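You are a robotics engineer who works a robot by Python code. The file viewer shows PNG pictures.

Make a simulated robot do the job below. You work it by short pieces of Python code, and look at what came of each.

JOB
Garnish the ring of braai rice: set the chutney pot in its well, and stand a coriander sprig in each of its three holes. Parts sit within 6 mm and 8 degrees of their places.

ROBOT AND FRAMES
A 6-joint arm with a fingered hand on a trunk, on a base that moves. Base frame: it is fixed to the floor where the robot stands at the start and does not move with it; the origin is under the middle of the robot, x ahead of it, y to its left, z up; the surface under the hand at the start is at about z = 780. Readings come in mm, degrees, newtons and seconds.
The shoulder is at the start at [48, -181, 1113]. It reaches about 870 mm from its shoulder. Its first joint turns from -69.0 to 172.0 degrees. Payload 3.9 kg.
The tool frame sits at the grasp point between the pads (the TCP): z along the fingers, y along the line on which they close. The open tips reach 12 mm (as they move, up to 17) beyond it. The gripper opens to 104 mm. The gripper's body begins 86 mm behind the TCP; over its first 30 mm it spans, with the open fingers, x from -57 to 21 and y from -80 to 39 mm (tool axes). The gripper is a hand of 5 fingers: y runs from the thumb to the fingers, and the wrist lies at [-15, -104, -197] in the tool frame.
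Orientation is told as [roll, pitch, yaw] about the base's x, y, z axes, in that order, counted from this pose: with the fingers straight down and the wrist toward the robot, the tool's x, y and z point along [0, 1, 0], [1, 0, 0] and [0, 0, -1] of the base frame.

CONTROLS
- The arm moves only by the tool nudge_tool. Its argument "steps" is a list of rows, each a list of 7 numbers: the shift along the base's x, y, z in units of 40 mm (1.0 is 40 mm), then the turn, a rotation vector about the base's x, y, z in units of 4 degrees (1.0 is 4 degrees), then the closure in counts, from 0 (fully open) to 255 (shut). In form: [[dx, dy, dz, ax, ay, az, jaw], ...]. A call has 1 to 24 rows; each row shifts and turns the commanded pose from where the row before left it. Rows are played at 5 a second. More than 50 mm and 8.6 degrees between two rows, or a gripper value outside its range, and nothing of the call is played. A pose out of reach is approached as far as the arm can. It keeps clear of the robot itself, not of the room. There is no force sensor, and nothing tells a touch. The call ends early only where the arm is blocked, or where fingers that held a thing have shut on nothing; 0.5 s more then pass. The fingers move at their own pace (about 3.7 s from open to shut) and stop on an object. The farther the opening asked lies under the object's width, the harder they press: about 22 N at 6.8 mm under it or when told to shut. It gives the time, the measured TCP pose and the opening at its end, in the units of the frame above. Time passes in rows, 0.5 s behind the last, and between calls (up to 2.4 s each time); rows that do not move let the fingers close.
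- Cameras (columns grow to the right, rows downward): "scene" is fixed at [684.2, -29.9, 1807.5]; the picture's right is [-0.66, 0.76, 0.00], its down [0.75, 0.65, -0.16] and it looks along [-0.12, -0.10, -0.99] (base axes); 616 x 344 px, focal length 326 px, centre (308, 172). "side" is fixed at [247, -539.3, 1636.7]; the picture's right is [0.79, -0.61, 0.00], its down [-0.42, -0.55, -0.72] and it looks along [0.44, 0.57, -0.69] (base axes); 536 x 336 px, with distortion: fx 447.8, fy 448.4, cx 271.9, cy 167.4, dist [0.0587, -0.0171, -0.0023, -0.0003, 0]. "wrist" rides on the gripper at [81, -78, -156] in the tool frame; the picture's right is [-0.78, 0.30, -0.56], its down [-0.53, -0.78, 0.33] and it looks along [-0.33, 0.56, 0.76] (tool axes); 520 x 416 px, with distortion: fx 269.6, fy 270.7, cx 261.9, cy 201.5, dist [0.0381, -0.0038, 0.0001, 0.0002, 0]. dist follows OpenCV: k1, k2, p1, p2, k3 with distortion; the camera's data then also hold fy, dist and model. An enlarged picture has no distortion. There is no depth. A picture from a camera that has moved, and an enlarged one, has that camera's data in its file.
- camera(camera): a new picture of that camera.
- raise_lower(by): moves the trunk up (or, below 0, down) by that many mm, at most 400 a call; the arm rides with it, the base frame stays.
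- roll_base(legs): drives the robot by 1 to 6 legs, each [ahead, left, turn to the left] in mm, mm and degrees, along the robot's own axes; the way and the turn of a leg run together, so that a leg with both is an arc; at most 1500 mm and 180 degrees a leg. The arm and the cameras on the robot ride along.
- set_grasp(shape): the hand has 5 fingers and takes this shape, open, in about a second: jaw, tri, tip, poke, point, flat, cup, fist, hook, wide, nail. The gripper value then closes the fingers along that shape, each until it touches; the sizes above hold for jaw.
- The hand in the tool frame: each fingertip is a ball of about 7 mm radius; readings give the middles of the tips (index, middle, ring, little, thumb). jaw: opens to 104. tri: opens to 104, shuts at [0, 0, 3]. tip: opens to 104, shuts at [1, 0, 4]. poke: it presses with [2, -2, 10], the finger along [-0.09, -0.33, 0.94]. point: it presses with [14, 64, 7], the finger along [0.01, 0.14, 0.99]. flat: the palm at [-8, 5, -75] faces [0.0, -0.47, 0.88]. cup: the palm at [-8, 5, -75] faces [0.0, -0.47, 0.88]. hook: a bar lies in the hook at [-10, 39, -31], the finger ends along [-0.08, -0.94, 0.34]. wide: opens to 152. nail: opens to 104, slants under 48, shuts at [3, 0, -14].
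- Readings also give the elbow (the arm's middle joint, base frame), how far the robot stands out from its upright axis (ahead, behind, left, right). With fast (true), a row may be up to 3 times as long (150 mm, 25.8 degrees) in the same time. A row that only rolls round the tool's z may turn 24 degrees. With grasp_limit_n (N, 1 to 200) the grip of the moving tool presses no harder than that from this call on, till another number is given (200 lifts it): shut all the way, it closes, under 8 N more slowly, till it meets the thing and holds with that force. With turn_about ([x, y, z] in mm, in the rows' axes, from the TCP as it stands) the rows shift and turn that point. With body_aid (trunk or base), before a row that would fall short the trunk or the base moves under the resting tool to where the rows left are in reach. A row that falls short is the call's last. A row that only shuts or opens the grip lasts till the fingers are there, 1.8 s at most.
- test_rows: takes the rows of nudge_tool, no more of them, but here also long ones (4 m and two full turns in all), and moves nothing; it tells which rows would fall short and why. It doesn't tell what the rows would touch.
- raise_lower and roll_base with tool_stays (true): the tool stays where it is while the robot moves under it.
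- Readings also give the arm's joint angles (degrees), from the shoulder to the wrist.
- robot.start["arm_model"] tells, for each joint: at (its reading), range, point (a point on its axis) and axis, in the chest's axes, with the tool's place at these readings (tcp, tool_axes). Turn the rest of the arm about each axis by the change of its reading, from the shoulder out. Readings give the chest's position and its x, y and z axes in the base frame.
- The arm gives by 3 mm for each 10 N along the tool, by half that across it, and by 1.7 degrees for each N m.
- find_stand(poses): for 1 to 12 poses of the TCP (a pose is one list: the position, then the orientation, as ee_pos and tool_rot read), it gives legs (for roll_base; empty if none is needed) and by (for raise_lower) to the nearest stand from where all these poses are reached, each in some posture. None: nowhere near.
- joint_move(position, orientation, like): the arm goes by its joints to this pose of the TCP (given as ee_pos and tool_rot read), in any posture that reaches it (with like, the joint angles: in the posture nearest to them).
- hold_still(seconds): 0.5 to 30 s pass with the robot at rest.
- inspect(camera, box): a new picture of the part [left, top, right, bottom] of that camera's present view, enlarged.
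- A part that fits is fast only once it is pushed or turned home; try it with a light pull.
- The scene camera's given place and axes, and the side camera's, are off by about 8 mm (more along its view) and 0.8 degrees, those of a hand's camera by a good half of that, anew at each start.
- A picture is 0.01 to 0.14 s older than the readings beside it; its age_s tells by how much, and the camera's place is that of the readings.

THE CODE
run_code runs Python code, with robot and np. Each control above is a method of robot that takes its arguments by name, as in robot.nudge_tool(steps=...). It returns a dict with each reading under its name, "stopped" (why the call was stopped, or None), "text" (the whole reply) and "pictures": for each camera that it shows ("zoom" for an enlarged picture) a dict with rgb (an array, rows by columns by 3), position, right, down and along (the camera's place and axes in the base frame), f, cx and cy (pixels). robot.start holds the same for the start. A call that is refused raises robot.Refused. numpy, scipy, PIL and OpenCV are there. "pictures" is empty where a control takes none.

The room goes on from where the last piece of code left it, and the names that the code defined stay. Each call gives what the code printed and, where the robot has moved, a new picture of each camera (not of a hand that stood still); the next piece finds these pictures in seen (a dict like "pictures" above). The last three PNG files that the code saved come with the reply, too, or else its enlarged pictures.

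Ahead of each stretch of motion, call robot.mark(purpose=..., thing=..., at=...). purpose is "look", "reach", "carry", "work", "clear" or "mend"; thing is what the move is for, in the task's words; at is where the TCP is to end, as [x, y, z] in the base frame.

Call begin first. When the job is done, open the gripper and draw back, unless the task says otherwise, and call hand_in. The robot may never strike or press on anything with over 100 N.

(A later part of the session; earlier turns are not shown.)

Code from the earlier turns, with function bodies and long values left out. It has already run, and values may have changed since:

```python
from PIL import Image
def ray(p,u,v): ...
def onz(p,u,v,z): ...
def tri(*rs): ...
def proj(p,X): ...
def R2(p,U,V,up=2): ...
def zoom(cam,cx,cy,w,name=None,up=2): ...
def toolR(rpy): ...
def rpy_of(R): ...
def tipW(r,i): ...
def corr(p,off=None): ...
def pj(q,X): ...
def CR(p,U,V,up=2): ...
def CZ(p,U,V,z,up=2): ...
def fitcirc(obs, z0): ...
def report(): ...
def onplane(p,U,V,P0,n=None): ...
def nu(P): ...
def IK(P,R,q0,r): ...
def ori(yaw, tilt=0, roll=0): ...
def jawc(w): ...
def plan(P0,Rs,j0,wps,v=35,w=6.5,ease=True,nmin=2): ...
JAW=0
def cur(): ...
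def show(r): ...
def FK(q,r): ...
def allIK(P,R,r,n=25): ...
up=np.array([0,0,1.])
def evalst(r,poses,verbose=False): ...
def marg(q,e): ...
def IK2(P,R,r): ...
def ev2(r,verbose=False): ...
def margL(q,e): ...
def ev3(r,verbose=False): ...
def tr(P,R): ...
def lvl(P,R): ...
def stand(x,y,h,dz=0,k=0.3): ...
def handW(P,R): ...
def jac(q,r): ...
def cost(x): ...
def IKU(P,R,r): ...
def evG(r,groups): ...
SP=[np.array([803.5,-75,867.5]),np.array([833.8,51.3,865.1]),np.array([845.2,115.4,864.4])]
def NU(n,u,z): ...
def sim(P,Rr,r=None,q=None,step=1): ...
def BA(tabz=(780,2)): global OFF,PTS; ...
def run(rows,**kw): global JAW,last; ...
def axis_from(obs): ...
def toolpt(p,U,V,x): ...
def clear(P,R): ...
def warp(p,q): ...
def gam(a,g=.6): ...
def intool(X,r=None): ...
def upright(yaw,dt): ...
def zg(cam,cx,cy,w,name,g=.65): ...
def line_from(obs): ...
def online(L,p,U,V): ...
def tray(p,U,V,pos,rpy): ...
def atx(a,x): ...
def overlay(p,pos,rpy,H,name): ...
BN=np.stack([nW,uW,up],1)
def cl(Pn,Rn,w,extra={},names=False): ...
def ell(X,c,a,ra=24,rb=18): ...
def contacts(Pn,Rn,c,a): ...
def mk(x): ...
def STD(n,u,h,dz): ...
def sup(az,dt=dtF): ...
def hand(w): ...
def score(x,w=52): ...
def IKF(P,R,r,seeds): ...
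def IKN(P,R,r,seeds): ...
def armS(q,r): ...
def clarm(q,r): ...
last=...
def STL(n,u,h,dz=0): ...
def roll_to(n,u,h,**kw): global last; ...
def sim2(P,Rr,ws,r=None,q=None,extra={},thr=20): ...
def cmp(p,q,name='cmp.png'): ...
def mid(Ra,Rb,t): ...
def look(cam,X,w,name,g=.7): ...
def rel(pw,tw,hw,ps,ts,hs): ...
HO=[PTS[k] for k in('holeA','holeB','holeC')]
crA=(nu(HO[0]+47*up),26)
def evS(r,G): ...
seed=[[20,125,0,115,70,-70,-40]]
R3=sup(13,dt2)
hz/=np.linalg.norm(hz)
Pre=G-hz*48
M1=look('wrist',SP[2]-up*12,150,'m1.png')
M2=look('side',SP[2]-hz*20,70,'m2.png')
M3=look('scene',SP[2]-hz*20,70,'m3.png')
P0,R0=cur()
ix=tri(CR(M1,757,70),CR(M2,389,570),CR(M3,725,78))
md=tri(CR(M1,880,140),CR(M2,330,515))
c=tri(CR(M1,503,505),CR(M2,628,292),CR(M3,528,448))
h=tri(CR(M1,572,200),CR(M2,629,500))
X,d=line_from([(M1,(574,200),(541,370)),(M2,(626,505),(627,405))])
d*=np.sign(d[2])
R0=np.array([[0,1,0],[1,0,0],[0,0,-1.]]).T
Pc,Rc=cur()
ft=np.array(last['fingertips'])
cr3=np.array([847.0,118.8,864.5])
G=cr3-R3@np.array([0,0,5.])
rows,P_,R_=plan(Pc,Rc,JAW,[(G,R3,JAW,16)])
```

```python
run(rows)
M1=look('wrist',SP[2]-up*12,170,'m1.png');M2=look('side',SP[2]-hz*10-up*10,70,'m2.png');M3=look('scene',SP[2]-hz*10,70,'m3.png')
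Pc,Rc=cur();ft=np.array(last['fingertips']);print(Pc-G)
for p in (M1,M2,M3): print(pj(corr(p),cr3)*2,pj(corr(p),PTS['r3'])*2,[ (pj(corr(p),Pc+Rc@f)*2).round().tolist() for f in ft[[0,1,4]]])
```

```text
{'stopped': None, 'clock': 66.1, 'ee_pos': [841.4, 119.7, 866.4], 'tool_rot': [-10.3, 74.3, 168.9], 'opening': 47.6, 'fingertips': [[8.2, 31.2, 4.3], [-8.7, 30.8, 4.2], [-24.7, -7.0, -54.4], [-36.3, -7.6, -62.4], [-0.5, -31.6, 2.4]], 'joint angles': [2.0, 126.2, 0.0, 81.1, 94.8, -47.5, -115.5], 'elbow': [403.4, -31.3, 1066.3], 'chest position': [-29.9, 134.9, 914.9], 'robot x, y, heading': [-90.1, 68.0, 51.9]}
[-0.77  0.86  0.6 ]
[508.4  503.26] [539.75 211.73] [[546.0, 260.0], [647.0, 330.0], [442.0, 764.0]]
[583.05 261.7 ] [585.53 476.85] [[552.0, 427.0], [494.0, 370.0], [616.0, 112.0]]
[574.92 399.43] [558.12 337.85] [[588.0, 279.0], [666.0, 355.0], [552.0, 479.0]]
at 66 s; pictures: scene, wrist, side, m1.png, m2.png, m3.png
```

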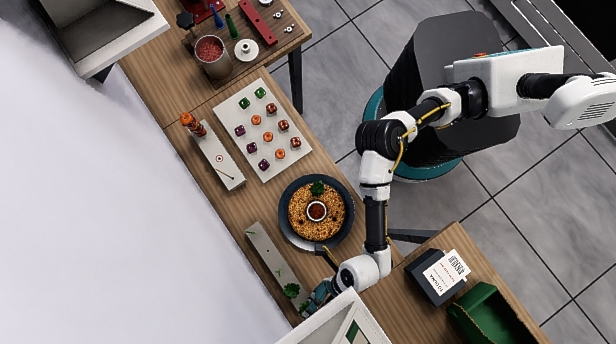

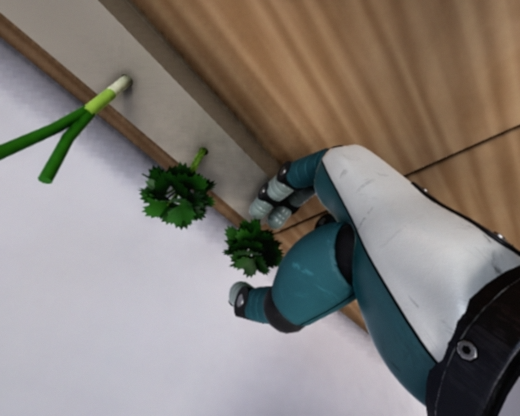

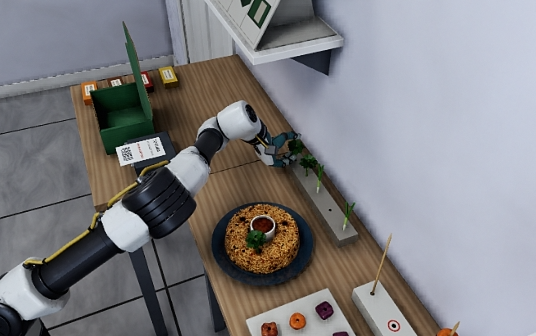

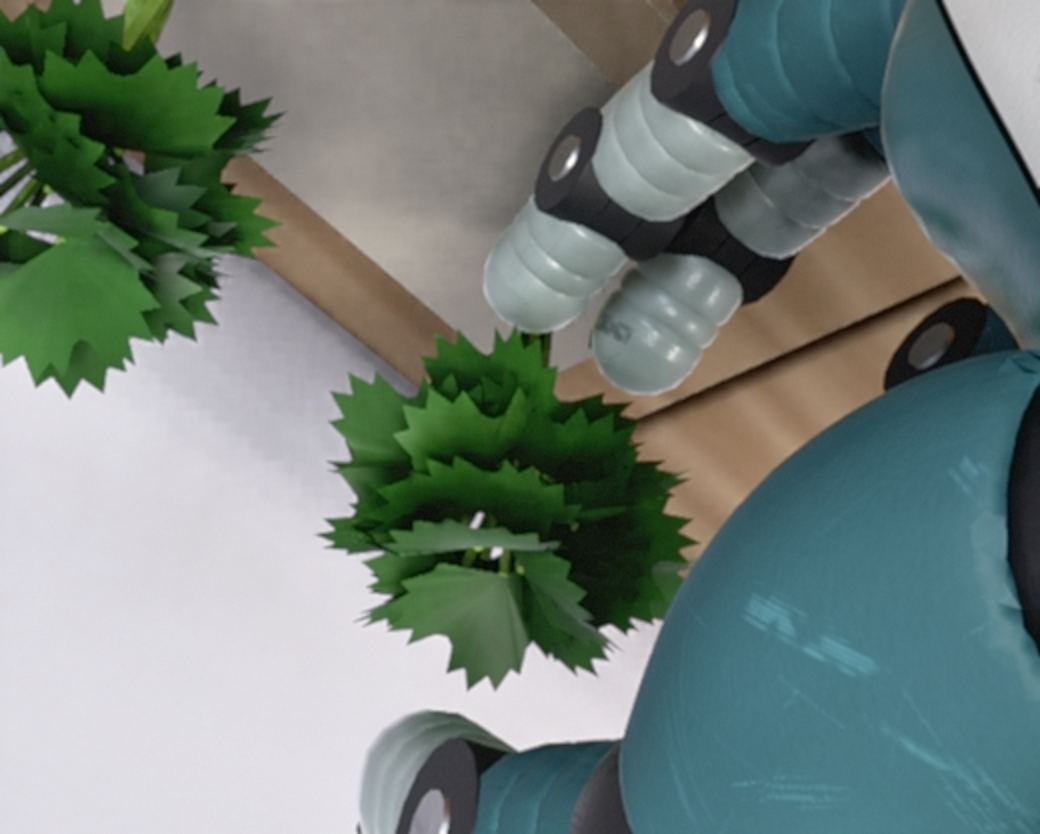

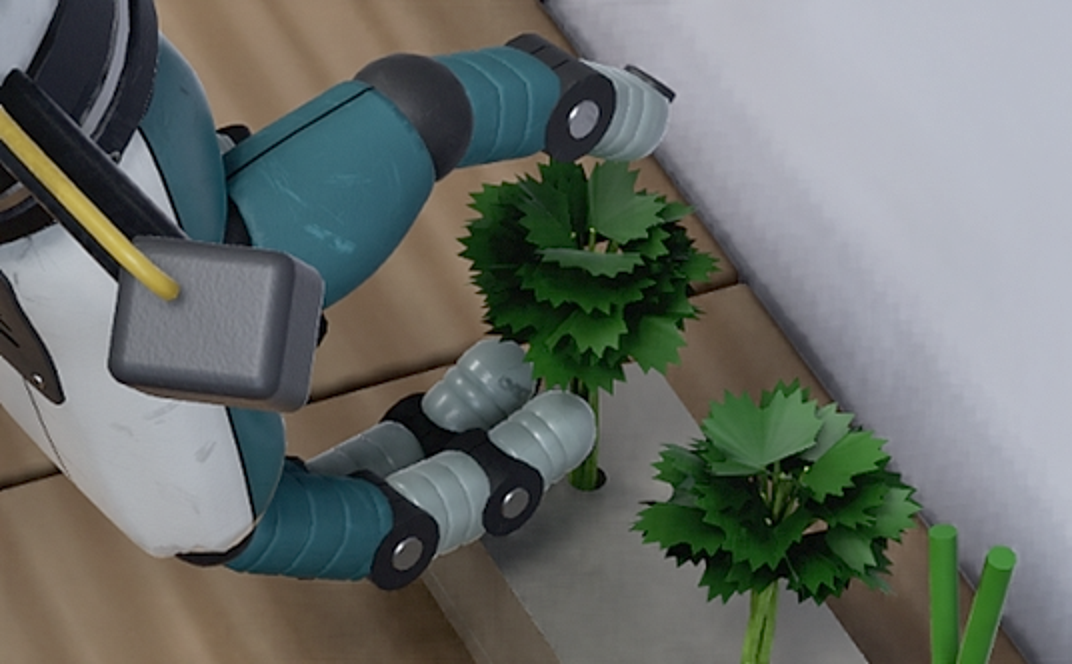

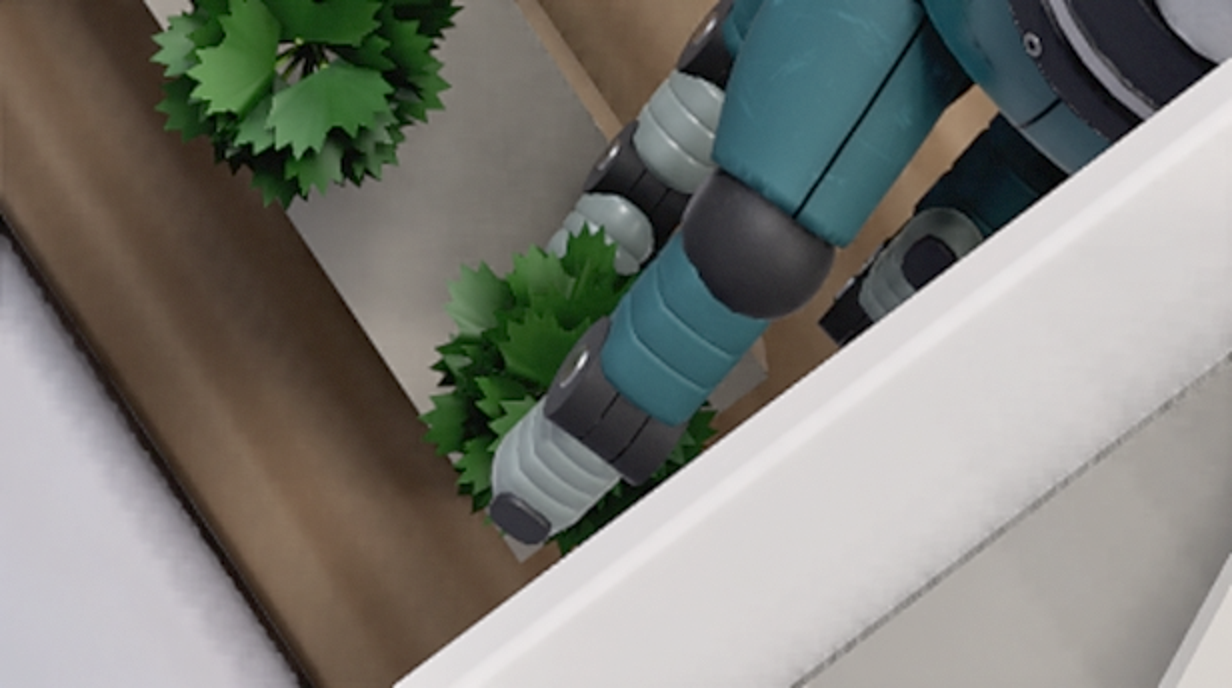

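```python
run([[0]*6+[255.]]*2,grasp_limit_n=4)
M1=look('wrist',SP[2]-up*12,170,'m1.png');M2=look('side',SP[2]-hz*10-up*10,70,'m2.png');M3=look('scene',SP[2]-hz*10,70,'m3.png')
```

```text
{'stopped': None, 'clock': 68.3, 'ee_pos': [841.4, 119.7, 866.0], 'tool_rot': [-10.2, 74.5, 169.0], 'opening': 23.6, 'fingertips': [[7.1, 16.3, 2.8], [-8.2, 15.9, 3.9], [-25.6, -7.2, -61.3], [-35.7, -9.0, -65.4], [-0.2, -21.3, 2.4]], 'joint angles': [1.9, 126.2, 0.0, 81.1, 94.8, -47.5, -115.5], 'elbow': [403.4, -31.3, 1066.3], 'chest position': [-29.8, 135.0, 914.9], 'robot x, y, heading': [-90.1, 68.0, 51.9]}
at 68 s; pictures: scene, wrist, side, m1.png, m2.png, m3.png
```

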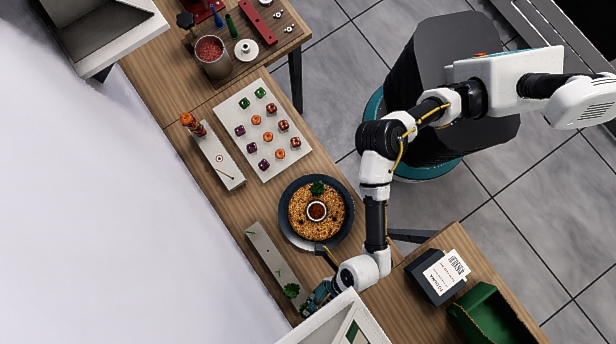

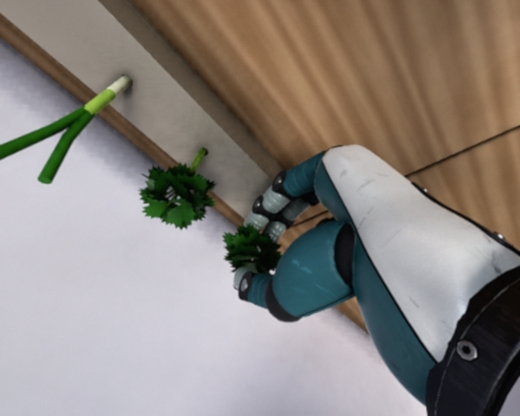

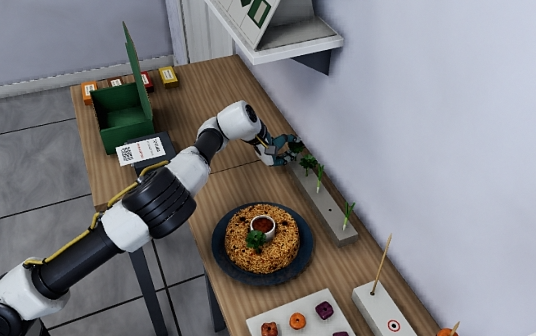

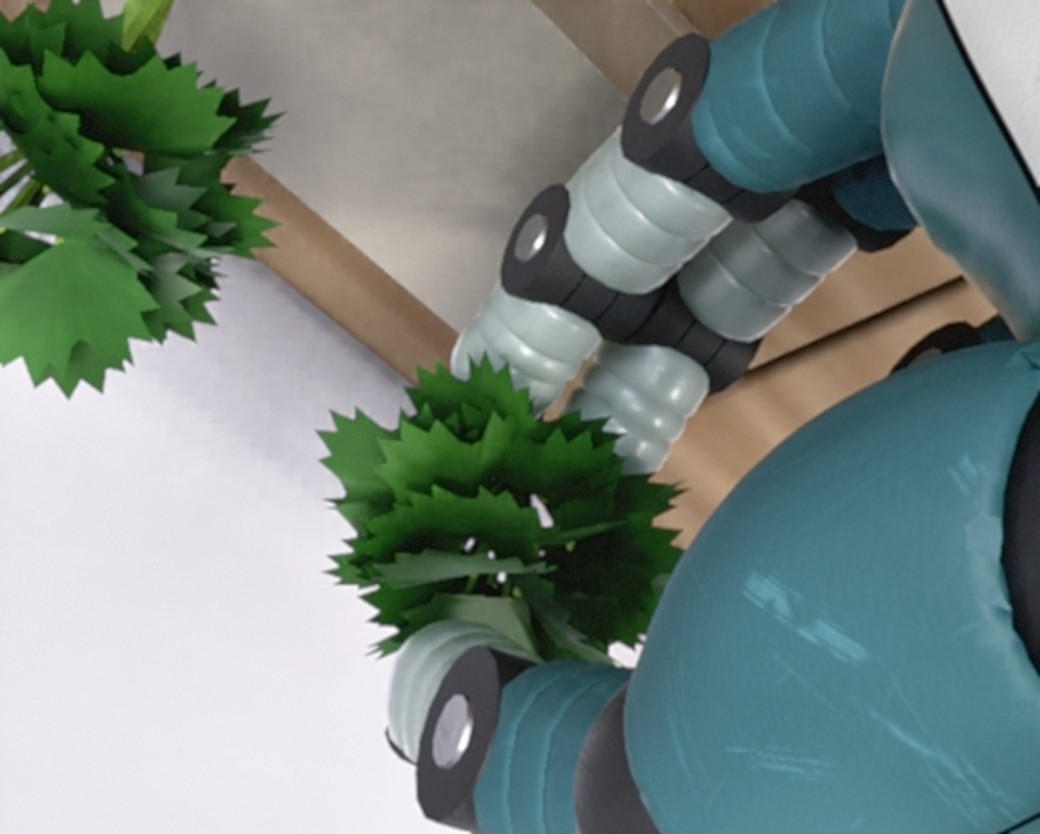

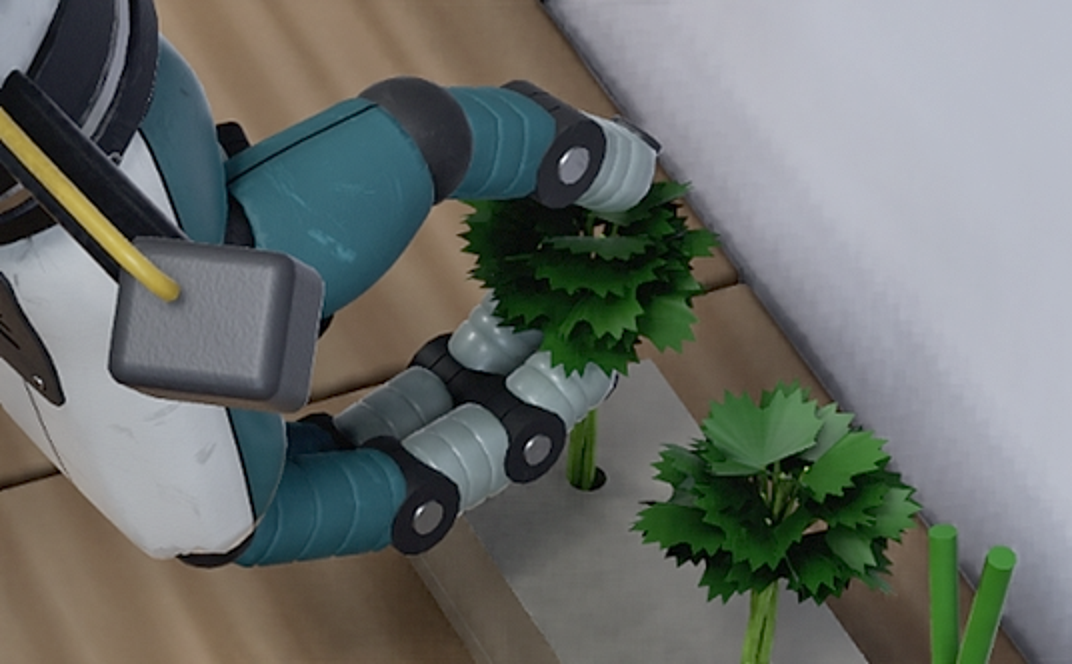

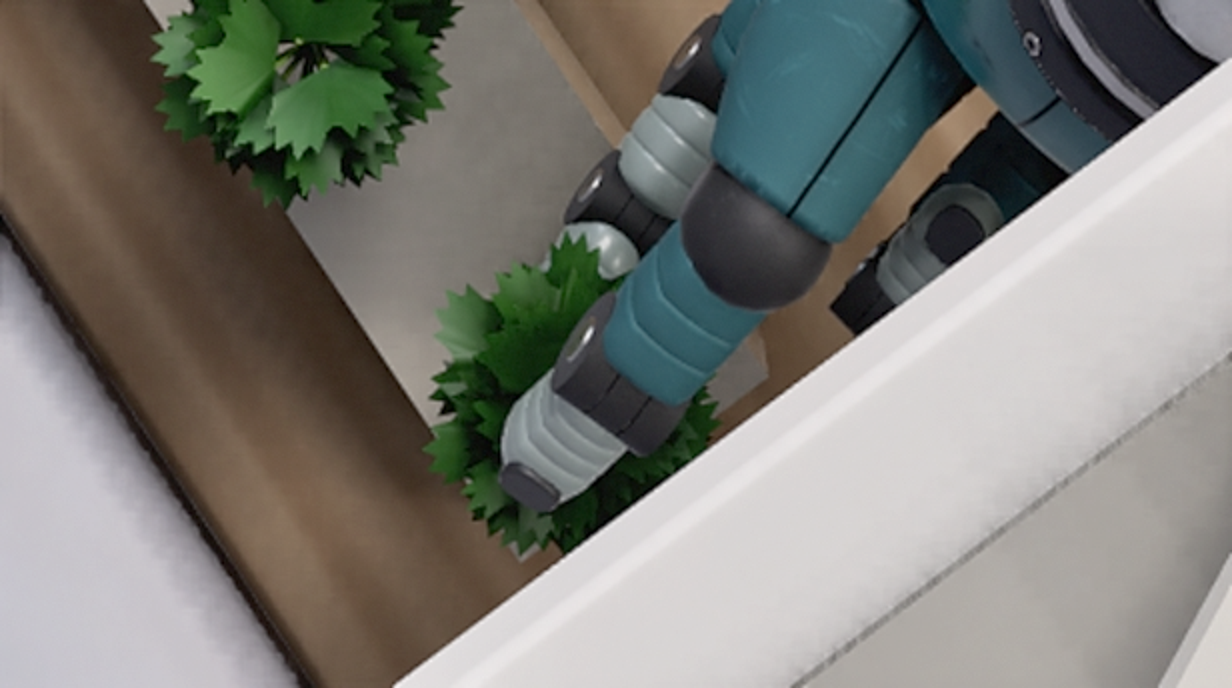

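```python
robot.mark(purpose="carry",thing="second coriander sprig",at=[680,-43,895])
Pc,Rc=cur()
rows,P_,R_=plan(Pc,Rc,255,[(Pc+up*26-hz*2,Rc,255,12),(Pc+up*48-hz*8,Rc,255,18)])
print(len(rows));sim2(P_,R_,24,thr=15)
assert robot.test_rows(steps=rows)['text'].startswith('every')
run(rows)
Pc,Rc=cur();Xm=Pc+Rc@[0,30,12]
M1=look('wrist',Xm,200,'m1.png');M2=look('side',Xm,70,'m2.png');M3=look('scene',Xm,70,'m3.png')
```

```text
5
[788. 318. 866.] [   1  126   81   95  -47 -116] 0.0 0.56 {}
[788. 318. 870.] [   1  126   80   96  -47 -116] 0.0 0.57 {}
[787. 318. 880.] [   2  127   80   97  -48 -118] 0.0 0.58 {}
[786. 318. 892.] [   3  128   79   99  -49 -119] 0.0 0.6 {}
[782. 317. 907.] [   4  129   79  100  -50 -120] 0.0 0.62 {}
[780. 316. 914.] [   5  129   79  101  -51 -121] 0.0 0.63 {'a_shL': 34}
{'stopped': None, 'clock': 69.8, 'ee_pos': [834.5, 119.1, 915.0], 'tool_rot': [-10.2, 74.5, 169.0], 'opening': 23.1, 'fingertips': [[8.2, 17.3, 4.5], [-8.2, 15.9, 3.9], [-25.2, -6.0, -62.1], [-35.7, -6.7, -67.6], [-0.2, -21.3, 2.4]], 'joint angles': [5.4, 129.8, 0.0, 79.1, 101.0, -51.4, -120.4], 'elbow': [390.7, -30.9, 1089.3], 'chest position': [-29.9, 135.0, 914.8], 'robot x, y, heading': [-90.1, 68.0, 51.9]}
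at 70 s; pictures: scene, wrist, side, m1.png, m2.png, m3.png
```

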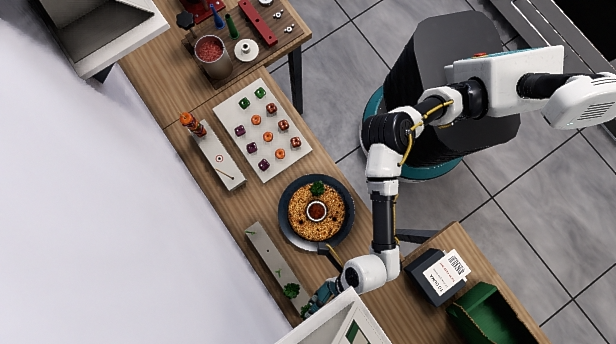

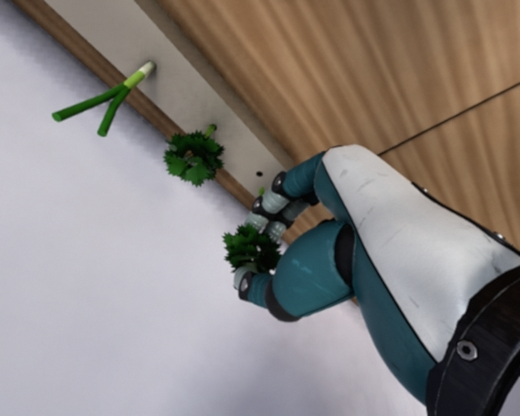

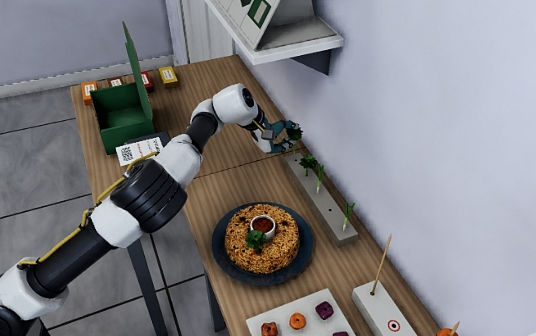

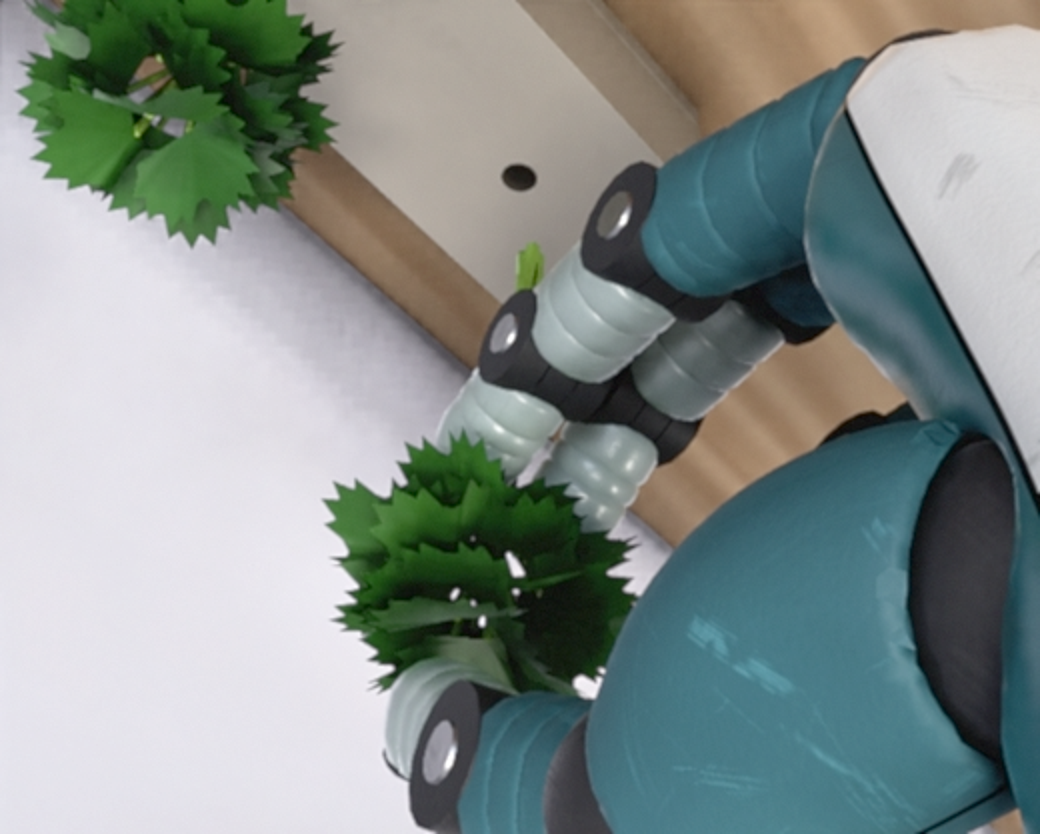

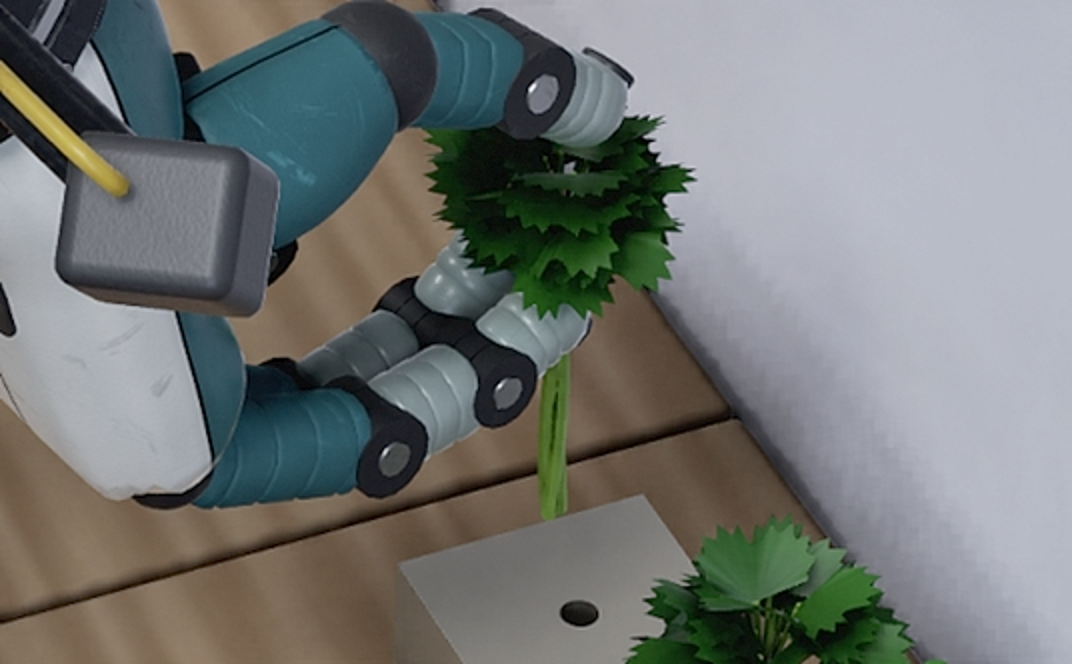

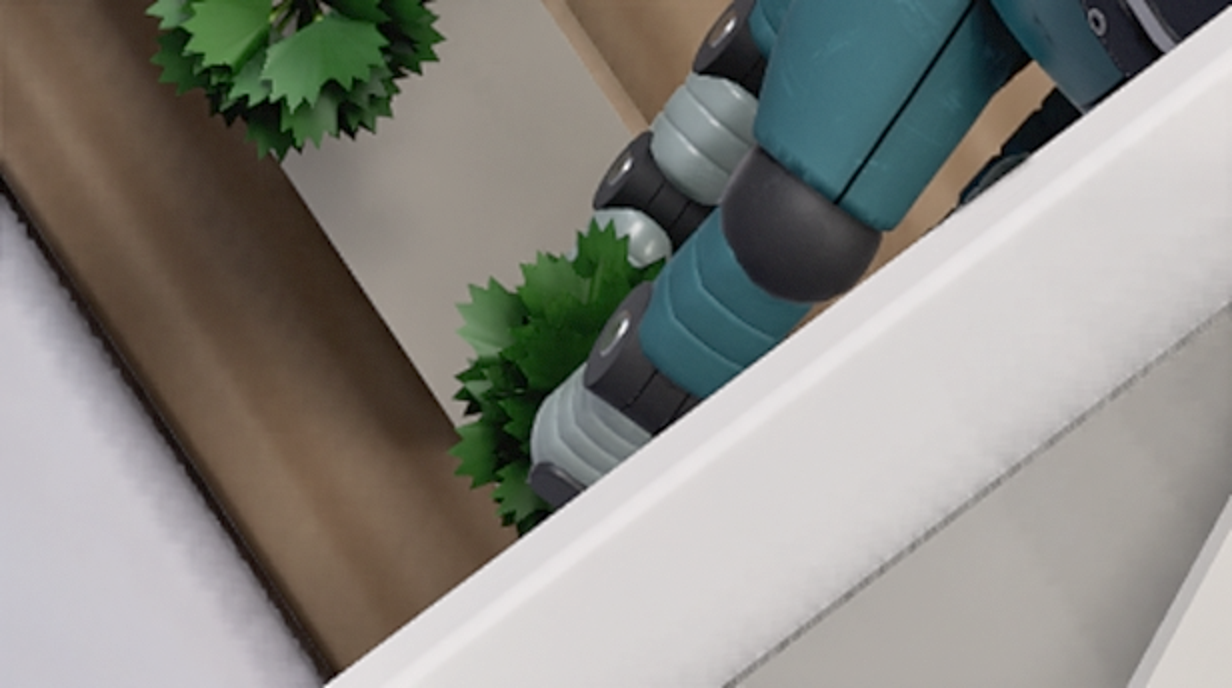

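```python
t=tri(CR(M1,531,248),CR(M2,553,514));c=tri(CR(M1,483,583),CR(M2,562,192),CR(M3,600,385));h=tri(CR(M1,519,177),CR(M2,579,613))
print(t,intool(t[0]),c,intool(c[0]),h)
tT=intool(t[0]);cT=intool(c[0]);dt=(tT-cT);print(np.linalg.norm(dt));dt/=np.linalg.norm(dt);print(dt)
for az in (-55,-60,-65,-70,-75):
    R=sup(az,dt);o=[]
    for dz in (10,-22):
        P=HO[1]+up*dz-R@tT;o.append(IKN(P,R,last,seed))
    print(az,o,cl(nu(P),BN.T@R,24,{'A':(nu(crA),25)},True),cl(nu(P),BN.T@R,42,{'A':(nu(crA),25)},True))
```

```text
(array([846.31, 122.22, 834.64]), [0.3, 0.3]) [ 0.45 74.5  32.5 ] (array([838.52, 117.5 , 915.46]), [1.1, 1.0, 0.5]) [ 1.49 -1.58  3.77] (array([852.97, 120.78, 808.12]), [0.1, 0.1])
81.3288146384932
[-0.01  0.94  0.35]
Traceback (most recent call last):
  File "code106", line 9, in <module>
    print(az,o,cl(nu(P),BN.T@R,24,{'A':(nu(crA),25)},True),cl(nu(P),BN.T@R,42,{'A':(nu(crA),25)},True))
                                        ~~^^^^^
  File "code12", line 5, in nu
    def nu(P): P=np.asarray(P);return np.array([P@nW,P@uW,P[2]])
                 ~~~~~~~~~~^^^
ValueError: setting an array element with a sequence. The requested array has an inhomogeneous shape after 1 dimensions. The detected shape was (2,) + inhomogeneous part.
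at 70 s; pictures: none, as the robot has not moved
```

```python
crA=np.array([576.7,-75.8,879.])
bias=h[0]-np.array([851.4,119.1,810.3])
tT=intool(t[0]-bias);cT=np.array([1.2,-2,4.6]);dt=(tT-cT);print(tT,np.linalg.norm(dt));dt/=np.linalg.norm(dt);print(dt)
for az in (-55,-60,-65,-70,-75):
    R=sup(az,dt);o=[]
    for dz in (10,-22):
        P=HO[1]+up*dz-R@tT;o.append(IKN(P,R,last,seed))
    print(az,o,cl(nu(P),BN.T@R,24,{'A':(nu(crA),25)},True),cl(nu(P),BN.T@R,42,{'A':(nu(crA),25)},True))
```

```text
[ 2.06 72.73 30.43] 79.06711157532295
[0.01 0.95 0.33]
-55 [(12.6, [21, 120, 0, 89, 90, -102, -61]), (11.8, [21, 115, 0, 93, 86, -103, -59])] {'ring': (13.5, 'mid2'), 'pot': (6.5, 'idx1h')} {'ring': (8.4, 'mid2'), 'pot': (5.2, 'idx1h')}
-60 [(13.9, [16, 123, 0, 85, 95, -101, -59]), (14.0, [16, 119, 0, 89, 91, -101, -56])] {'ring': (13.5, 'mid2'), 'pot': (9.1, 'idx1h')} {'ring': (8.4, 'mid2'), 'pot': (7.5, 'idx1')}
-65 [(14.6, [12, 126, 0, 81, 99, -100, -57]), (15.5, [12, 122, 0, 84, 96, -100, -54])] {'ring': (13.5, 'mid2'), 'pot': (11.3, 'idx1')} {'ring': (8.4, 'mid2'), 'pot': (9.9, 'idx1')}
-70 [(14.8, [7, 128, 0, 76, 103, -100, -56]), (16.2, [7, 125, 0, 79, 100, -99, -52])] {'ring': (13.5, 'mid2'), 'pot': (13.0, 'idx1')} {'ring': (8.4, 'mid2'), 'pot': (12.0, 'idx0h')}
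-75 [(14.5, [3, 130, 0, 70, 107, -101, -54]), (16.4, [3, 127, 0, 74, 104, -99, -51])] {'ring': (13.5, 'mid2'), 'pot': (14.9, 'idx1')} {'ring': (8.4, 'mid2'), 'pot': (13.7, 'idx0h')}
at 70 s; pictures: none, as the robot has not moved
```

```python
RB=sup(-68,dt);PB=HO[1]+up*9-RB@tT;print(nu(PB))
rows,P_,R_=plan(Pc,Rc,255,[(NU(735,285,922),mid(Rc,RB,.27),255),(NU(685,185,928),mid(Rc,RB,.75),255),(PB,RB,255,22)],v=28,w=6.5)
print(len(rows));sim2(P_,R_,24,extra={'s2':(nu(SP[1]),25),'A':(nu(crA),25)},thr=25)
for p,R in zip(P_,R_):
    L=np.array([p+R@(cT+s*(tT-cT)) for s in np.linspace(0,1,9)]);print(nu(L[-1]).round(),np.linalg.norm(L-SP[1],axis=1).min().round(),end=' | ')
print(robot.test_rows(steps=rows)['text'])
```

```text
[669.87 119.23 920.55]
14
[781. 316. 915.] [   5  129   78  101  -51 -121] 0.0 0.63 {'a_shL': 33}
[774. 313. 916.] [   5  130   80   99  -53 -116] 0.0 0.66 {'a_shL': 33}
[760. 305. 918.] [   6  131   83   97  -57 -107] 0.0 0.71 {}
[747. 295. 920.] [   7  132   85   96  -61 -100] 0.0 0.76 {}
[735. 285. 922.] [  7 133  86  96 -65 -93] 0.0 0.8 {}
[724. 273. 923.] [  7 134  86  97 -68 -88] 0.0 0.84 {}
[715. 258. 925.] [  7 135  86  98 -72 -83] 0.0 0.86 {}
[707. 242. 926.] [  7 135  86  99 -76 -78] 0.0 0.88 {}
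[699. 225. 927.] [  7 134  85 100 -80 -74] 0.0 0.89 {}
[692. 207. 928.] [  7 134  85 100 -84 -71] 0.0 0.89 {}
[686. 188. 928.] [  8 133  83 101 -88 -67] 0.0 0.89 {'a_shL': 30}
[680. 169. 927.] [  8 132  82 102 -91 -64] 0.0 0.87 {'a_shL': 24}
[675. 149. 925.] [  8 130  80 102 -95 -60] 0.0 0.84 {'a_shL': 20}
[671. 128. 922.] [  9 128  79 101 -99 -57] 0.0 0.8 {'a_shL': 17}
[670. 119. 921.] [   9  127   78  101 -100  -56] 0.0 0.78 {'a_shL': 18}
[791. 320. 837.] 66.0 | [783. 316. 838.] 64.0 | [769. 307. 840.] 61.0 | [756. 296. 842.] 61.0 | [743. 285. 844.] 64.0 | [732. 272. 845.] 69.0 | [723. 257. 846.] 76.0 | [714. 240. 847.] 86.0 | [705. 222. 848.] 98.0 | [698. 203. 849.] 112.0 | [690. 184. 849.] 128.0 | [683. 165. 849.] 144.0 | [678. 144. 846.] 162.0 | [672. 123. 843.] 181.0 | [671. 114. 842.] 188.0 | every row is in reach
fingertips at the last pose, as now bent (base frame): [[670.0, -44.0, 903.0], [686.0, -42.0, 904.0], [695.0, 15.0, 946.0], [705.0, 21.0, 949.0], [679.0, -55.0, 939.0]]
at 70 s; pictures: scene, wrist, side
```

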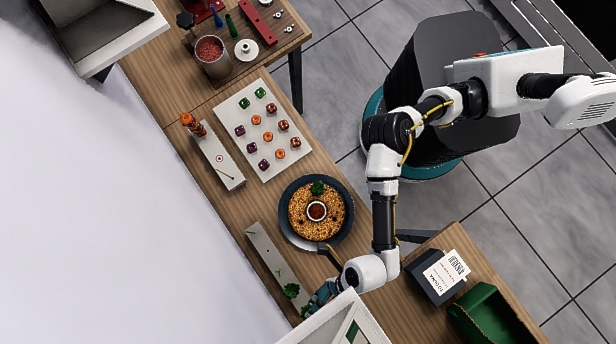

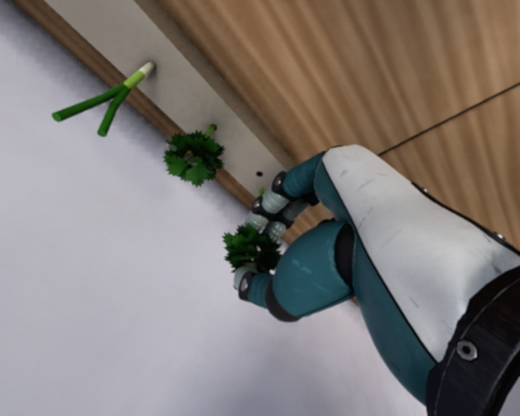

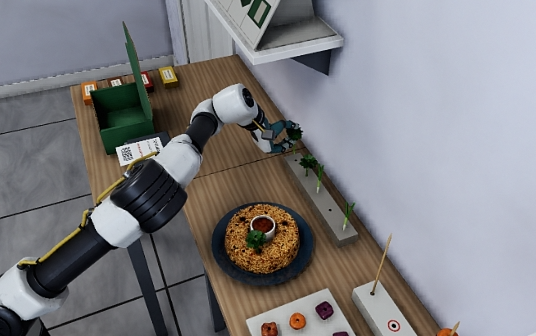

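```python
from PIL import ImageDraw
q=np.array(last['joint angles']);S=armS(q,last)
Wc=Pc+Rc@[-15,-104,-197]
for cam,nm in (('side','m1.png'),('scene','m2.png')):
    p=look(cam,Wc+up*40,240,nm);im=Image.open(nm);dr=ImageDraw.Draw(im);cp=corr(p)
    for s in S:
        u_,v_=pj(cp,s[:3])*2;r=2*cp['f']*s[3]/((s[:3]-cp['position'])@cp['along']);dr.ellipse([u_-r,v_-r,u_+r,v_+r],outline='red')
    k=[tuple(pj(cp,NU(*a))*2) for a in ((869,268,1157),(658,268,1157),(658,500,1157))];dr.line(k,fill='yellow')
    im.save(nm)
for az in (-56,-60,-62,-65,-68):
    R=sup(az,dt);P=HO[1]+up*9-R@tT;q,e=IK(P,R,seed[0],last);print(az,clarm(q,last))
```

```text
-56 {'a_wall': 209, 'a_shL': 33, 'a_sk1': 318, 'a_on': 211}
-60 {'a_wall': 199, 'a_shL': 27, 'a_sk1': 325, 'a_on': 205}
-62 {'a_wall': 195, 'a_shL': 24, 'a_sk1': 329, 'a_on': 202}
-65 {'a_wall': 187, 'a_shL': 21, 'a_sk1': 334, 'a_on': 197}
-68 {'a_wall': 179, 'a_shL': 18, 'a_sk1': 339, 'a_on': 193}
at 70 s; pictures: m1.png, m2.png
```

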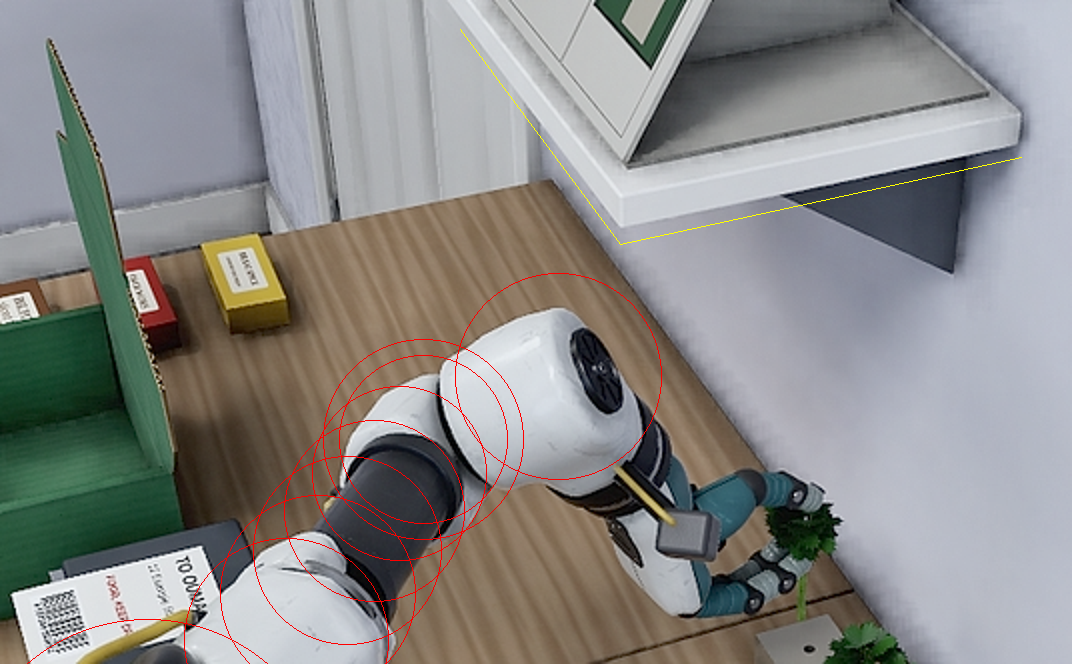

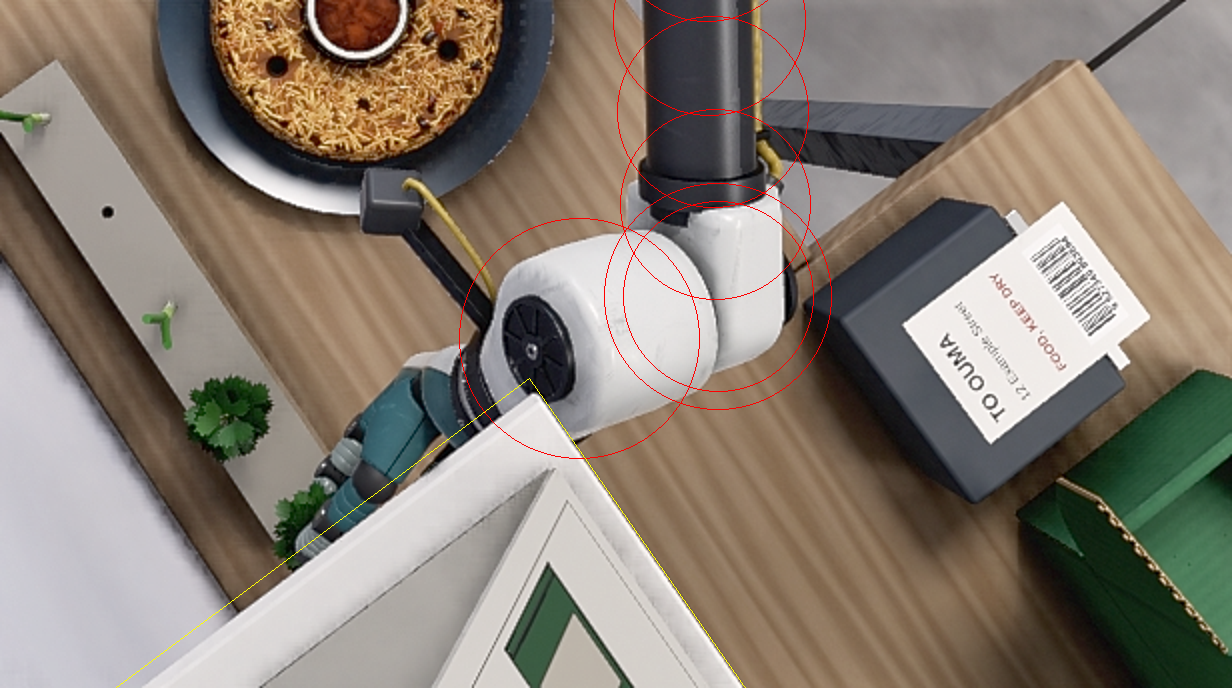

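```python
RB=sup(-63,dt);PB=HO[1]+up*8-RB@tT
rows,P_,R_=plan(Pc,Rc,255,[(NU(735,285,921),mid(Rc,RB,.27),255),(NU(683,187,926),mid(Rc,RB,.75),255),(PB,RB,255,22)],v=28,w=6.5)
print(len(rows));sim2(P_[-6:],R_[-6:],24,extra={'s2':(nu(SP[1]),25),'A':(nu(crA),25)},thr=25)
assert robot.test_rows(steps=rows)['text'].startswith('every')
run(rows)
Pc,Rc=cur();Xm=Pc+Rc@[0,45,18];print(Pc-PB)
M1=look('wrist',Xm,150,'m1.png');M2=look('side',Xm,80,'m2.png');M3=look('scene',Xm,70,'m3.png')
for p in (M1,M2,M3): print([(pj(corr(p),X_)*2).round().tolist() for X_ in (Pc+Rc@tT,HO[1],Pc+Rc@cT)])
```

```text
14
[689. 205. 926.] [ 10 132  88  98 -84 -71] 0.0 0.86 {}
[683. 187. 926.] [ 10 131  87  99 -88 -67] 0.0 0.85 {}
[678. 168. 925.] [ 11 130  86  99 -92 -64] 0.0 0.83 {'a_shL': 32}
[674. 148. 923.] [ 12 128  85  98 -95 -61] 0.0 0.8 {'a_shL': 27}
[670. 128. 921.] [ 13 126  83  97 -99 -58] 0.0 0.76 {'a_shL': 24}
[669. 119. 920.] [  13  125   83   97 -101  -57] 0.0 0.74 {'a_shL': 24}
{'stopped': None, 'clock': 73.3, 'ee_pos': [677.1, -46.2, 917.7], 'tool_rot': [-1.6, 71.1, 101.2], 'opening': 22.7, 'fingertips': [[8.2, 17.3, 4.5], [-7.8, 16.8, 4.8], [-25.2, -6.0, -62.1], [-35.7, -6.7, -67.6], [-0.8, -21.4, 3.1]], 'joint angles': [13.9, 125.0, 0.0, 83.7, 97.2, -101.1, -56.5], 'elbow': [385.7, -62.2, 1078.3], 'chest position': [-30.1, 134.8, 914.9], 'robot x, y, heading': [-90.1, 68.0, 51.9]}
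[-1.35 -1.05 -1.85]
[[519.0, 277.0], [537.0, 253.0], [447.0, 729.0]]
[[536.0, 459.0], [537.0, 473.0], [552.0, 153.0]]
[[608.0, 328.0], [609.0, 341.0], [601.0, 322.0]]
at 73 s; pictures: scene, wrist, side, m1.png, m2.png, m3.png
```

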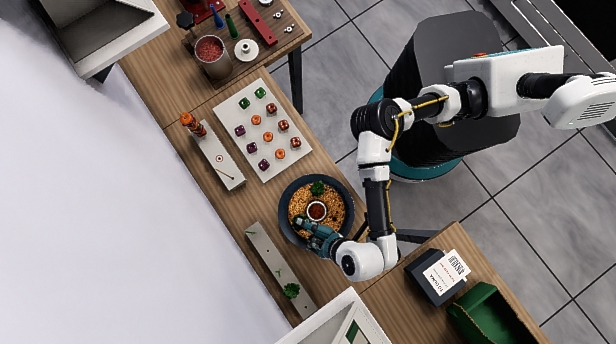

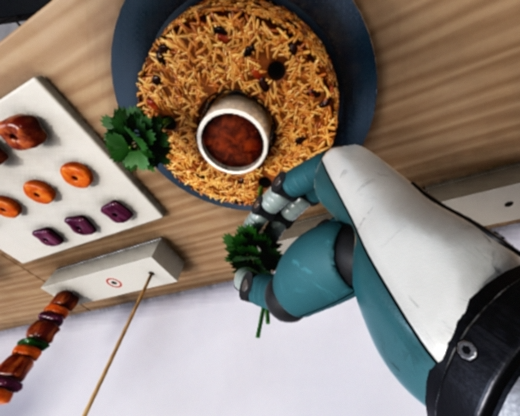

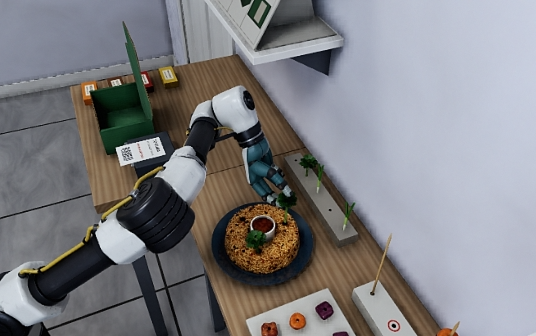

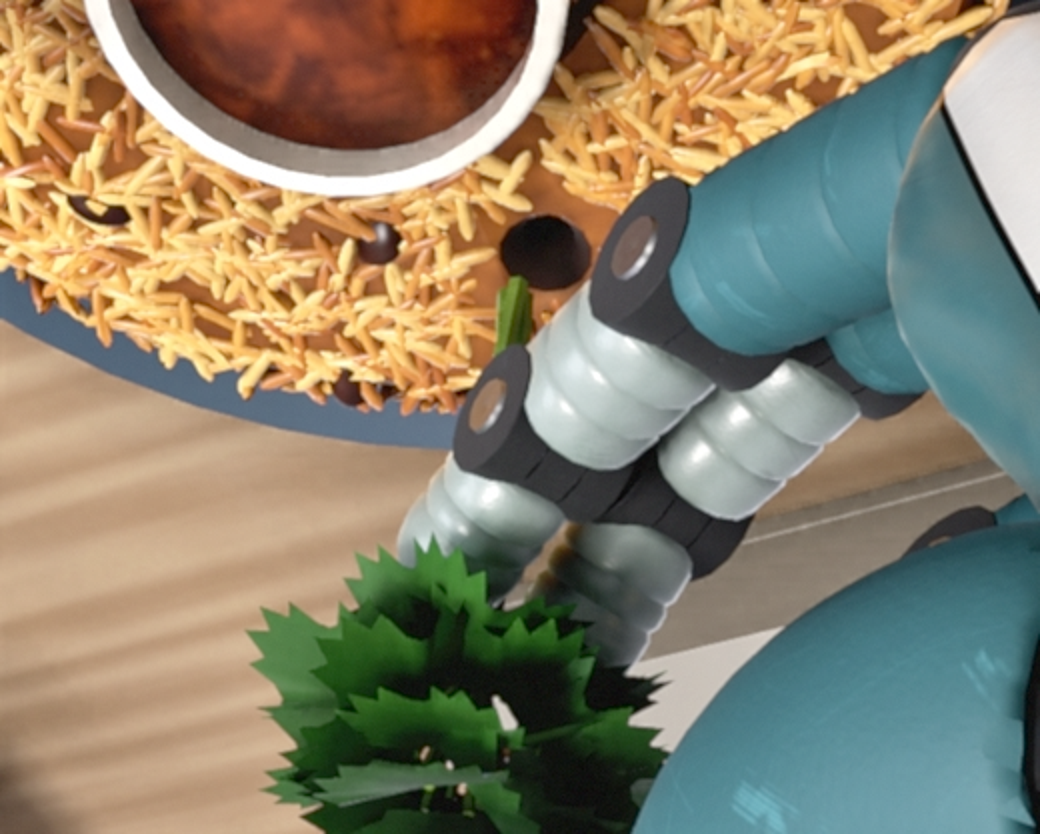

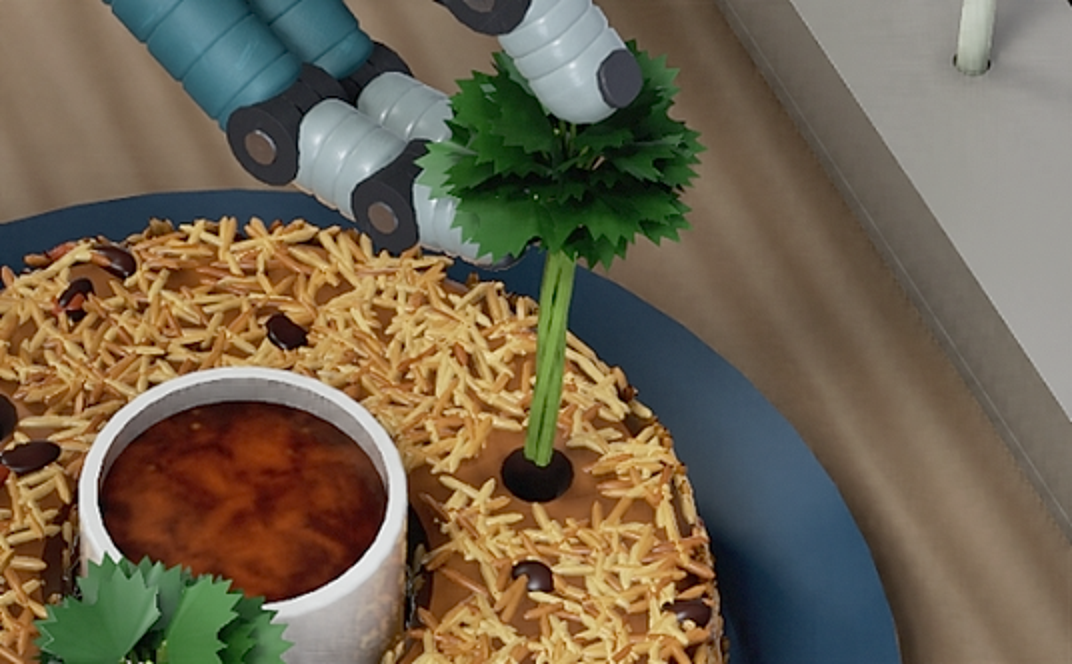

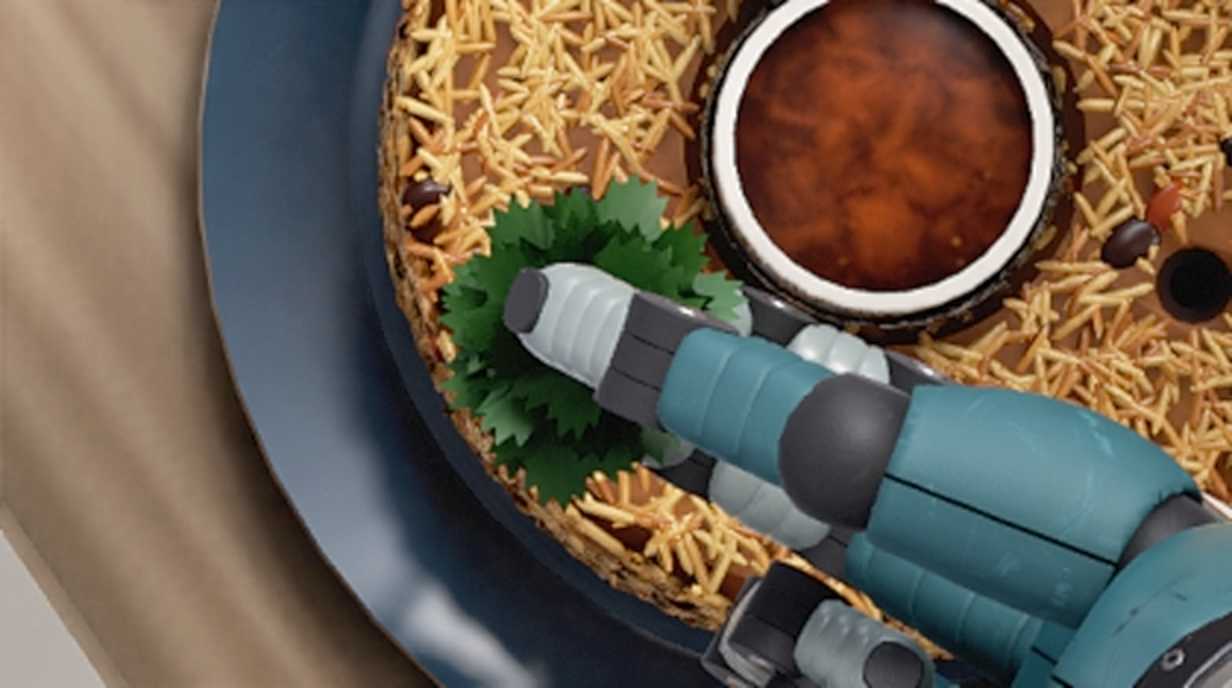

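```python
e=rel(M1,(517,284),(545,252),M2,(537,459),(537,474))
t=tri(CR(M1,517,284),CR(M2,537,459));c=tri(CR(M1,458,738),CR(M2,566,155),CR(M3,588,335));print(c,intool(c[0]),intool(t[0]))
d=c[0]-t[0];print(d,np.linalg.norm(d))
X,d2=line_from([(M1,(517,284),(508,350)),(M2,(537,459),(561,258))]);print(d2)
```

```text
tip (array([677.  , -52.03, 839.8 ]), [0.3, 0.3]) hole (array([679.15, -49.73, 831.81]), [0.2, 0.2]) rel [-2.14 -2.31  7.99]
(array([679.65, -52.01, 916.87]), [0.3, 0.3, 0.4]) [-1.2  -1.22  6.16] [ 2.08 71.85 30.58]
[ 2.64  0.03 77.07] 77.11690783520531
sv [1.02, 0.98]
[ 0.04 -0.02  1.  ]
at 73 s; pictures: none, as the robot has not moved
```

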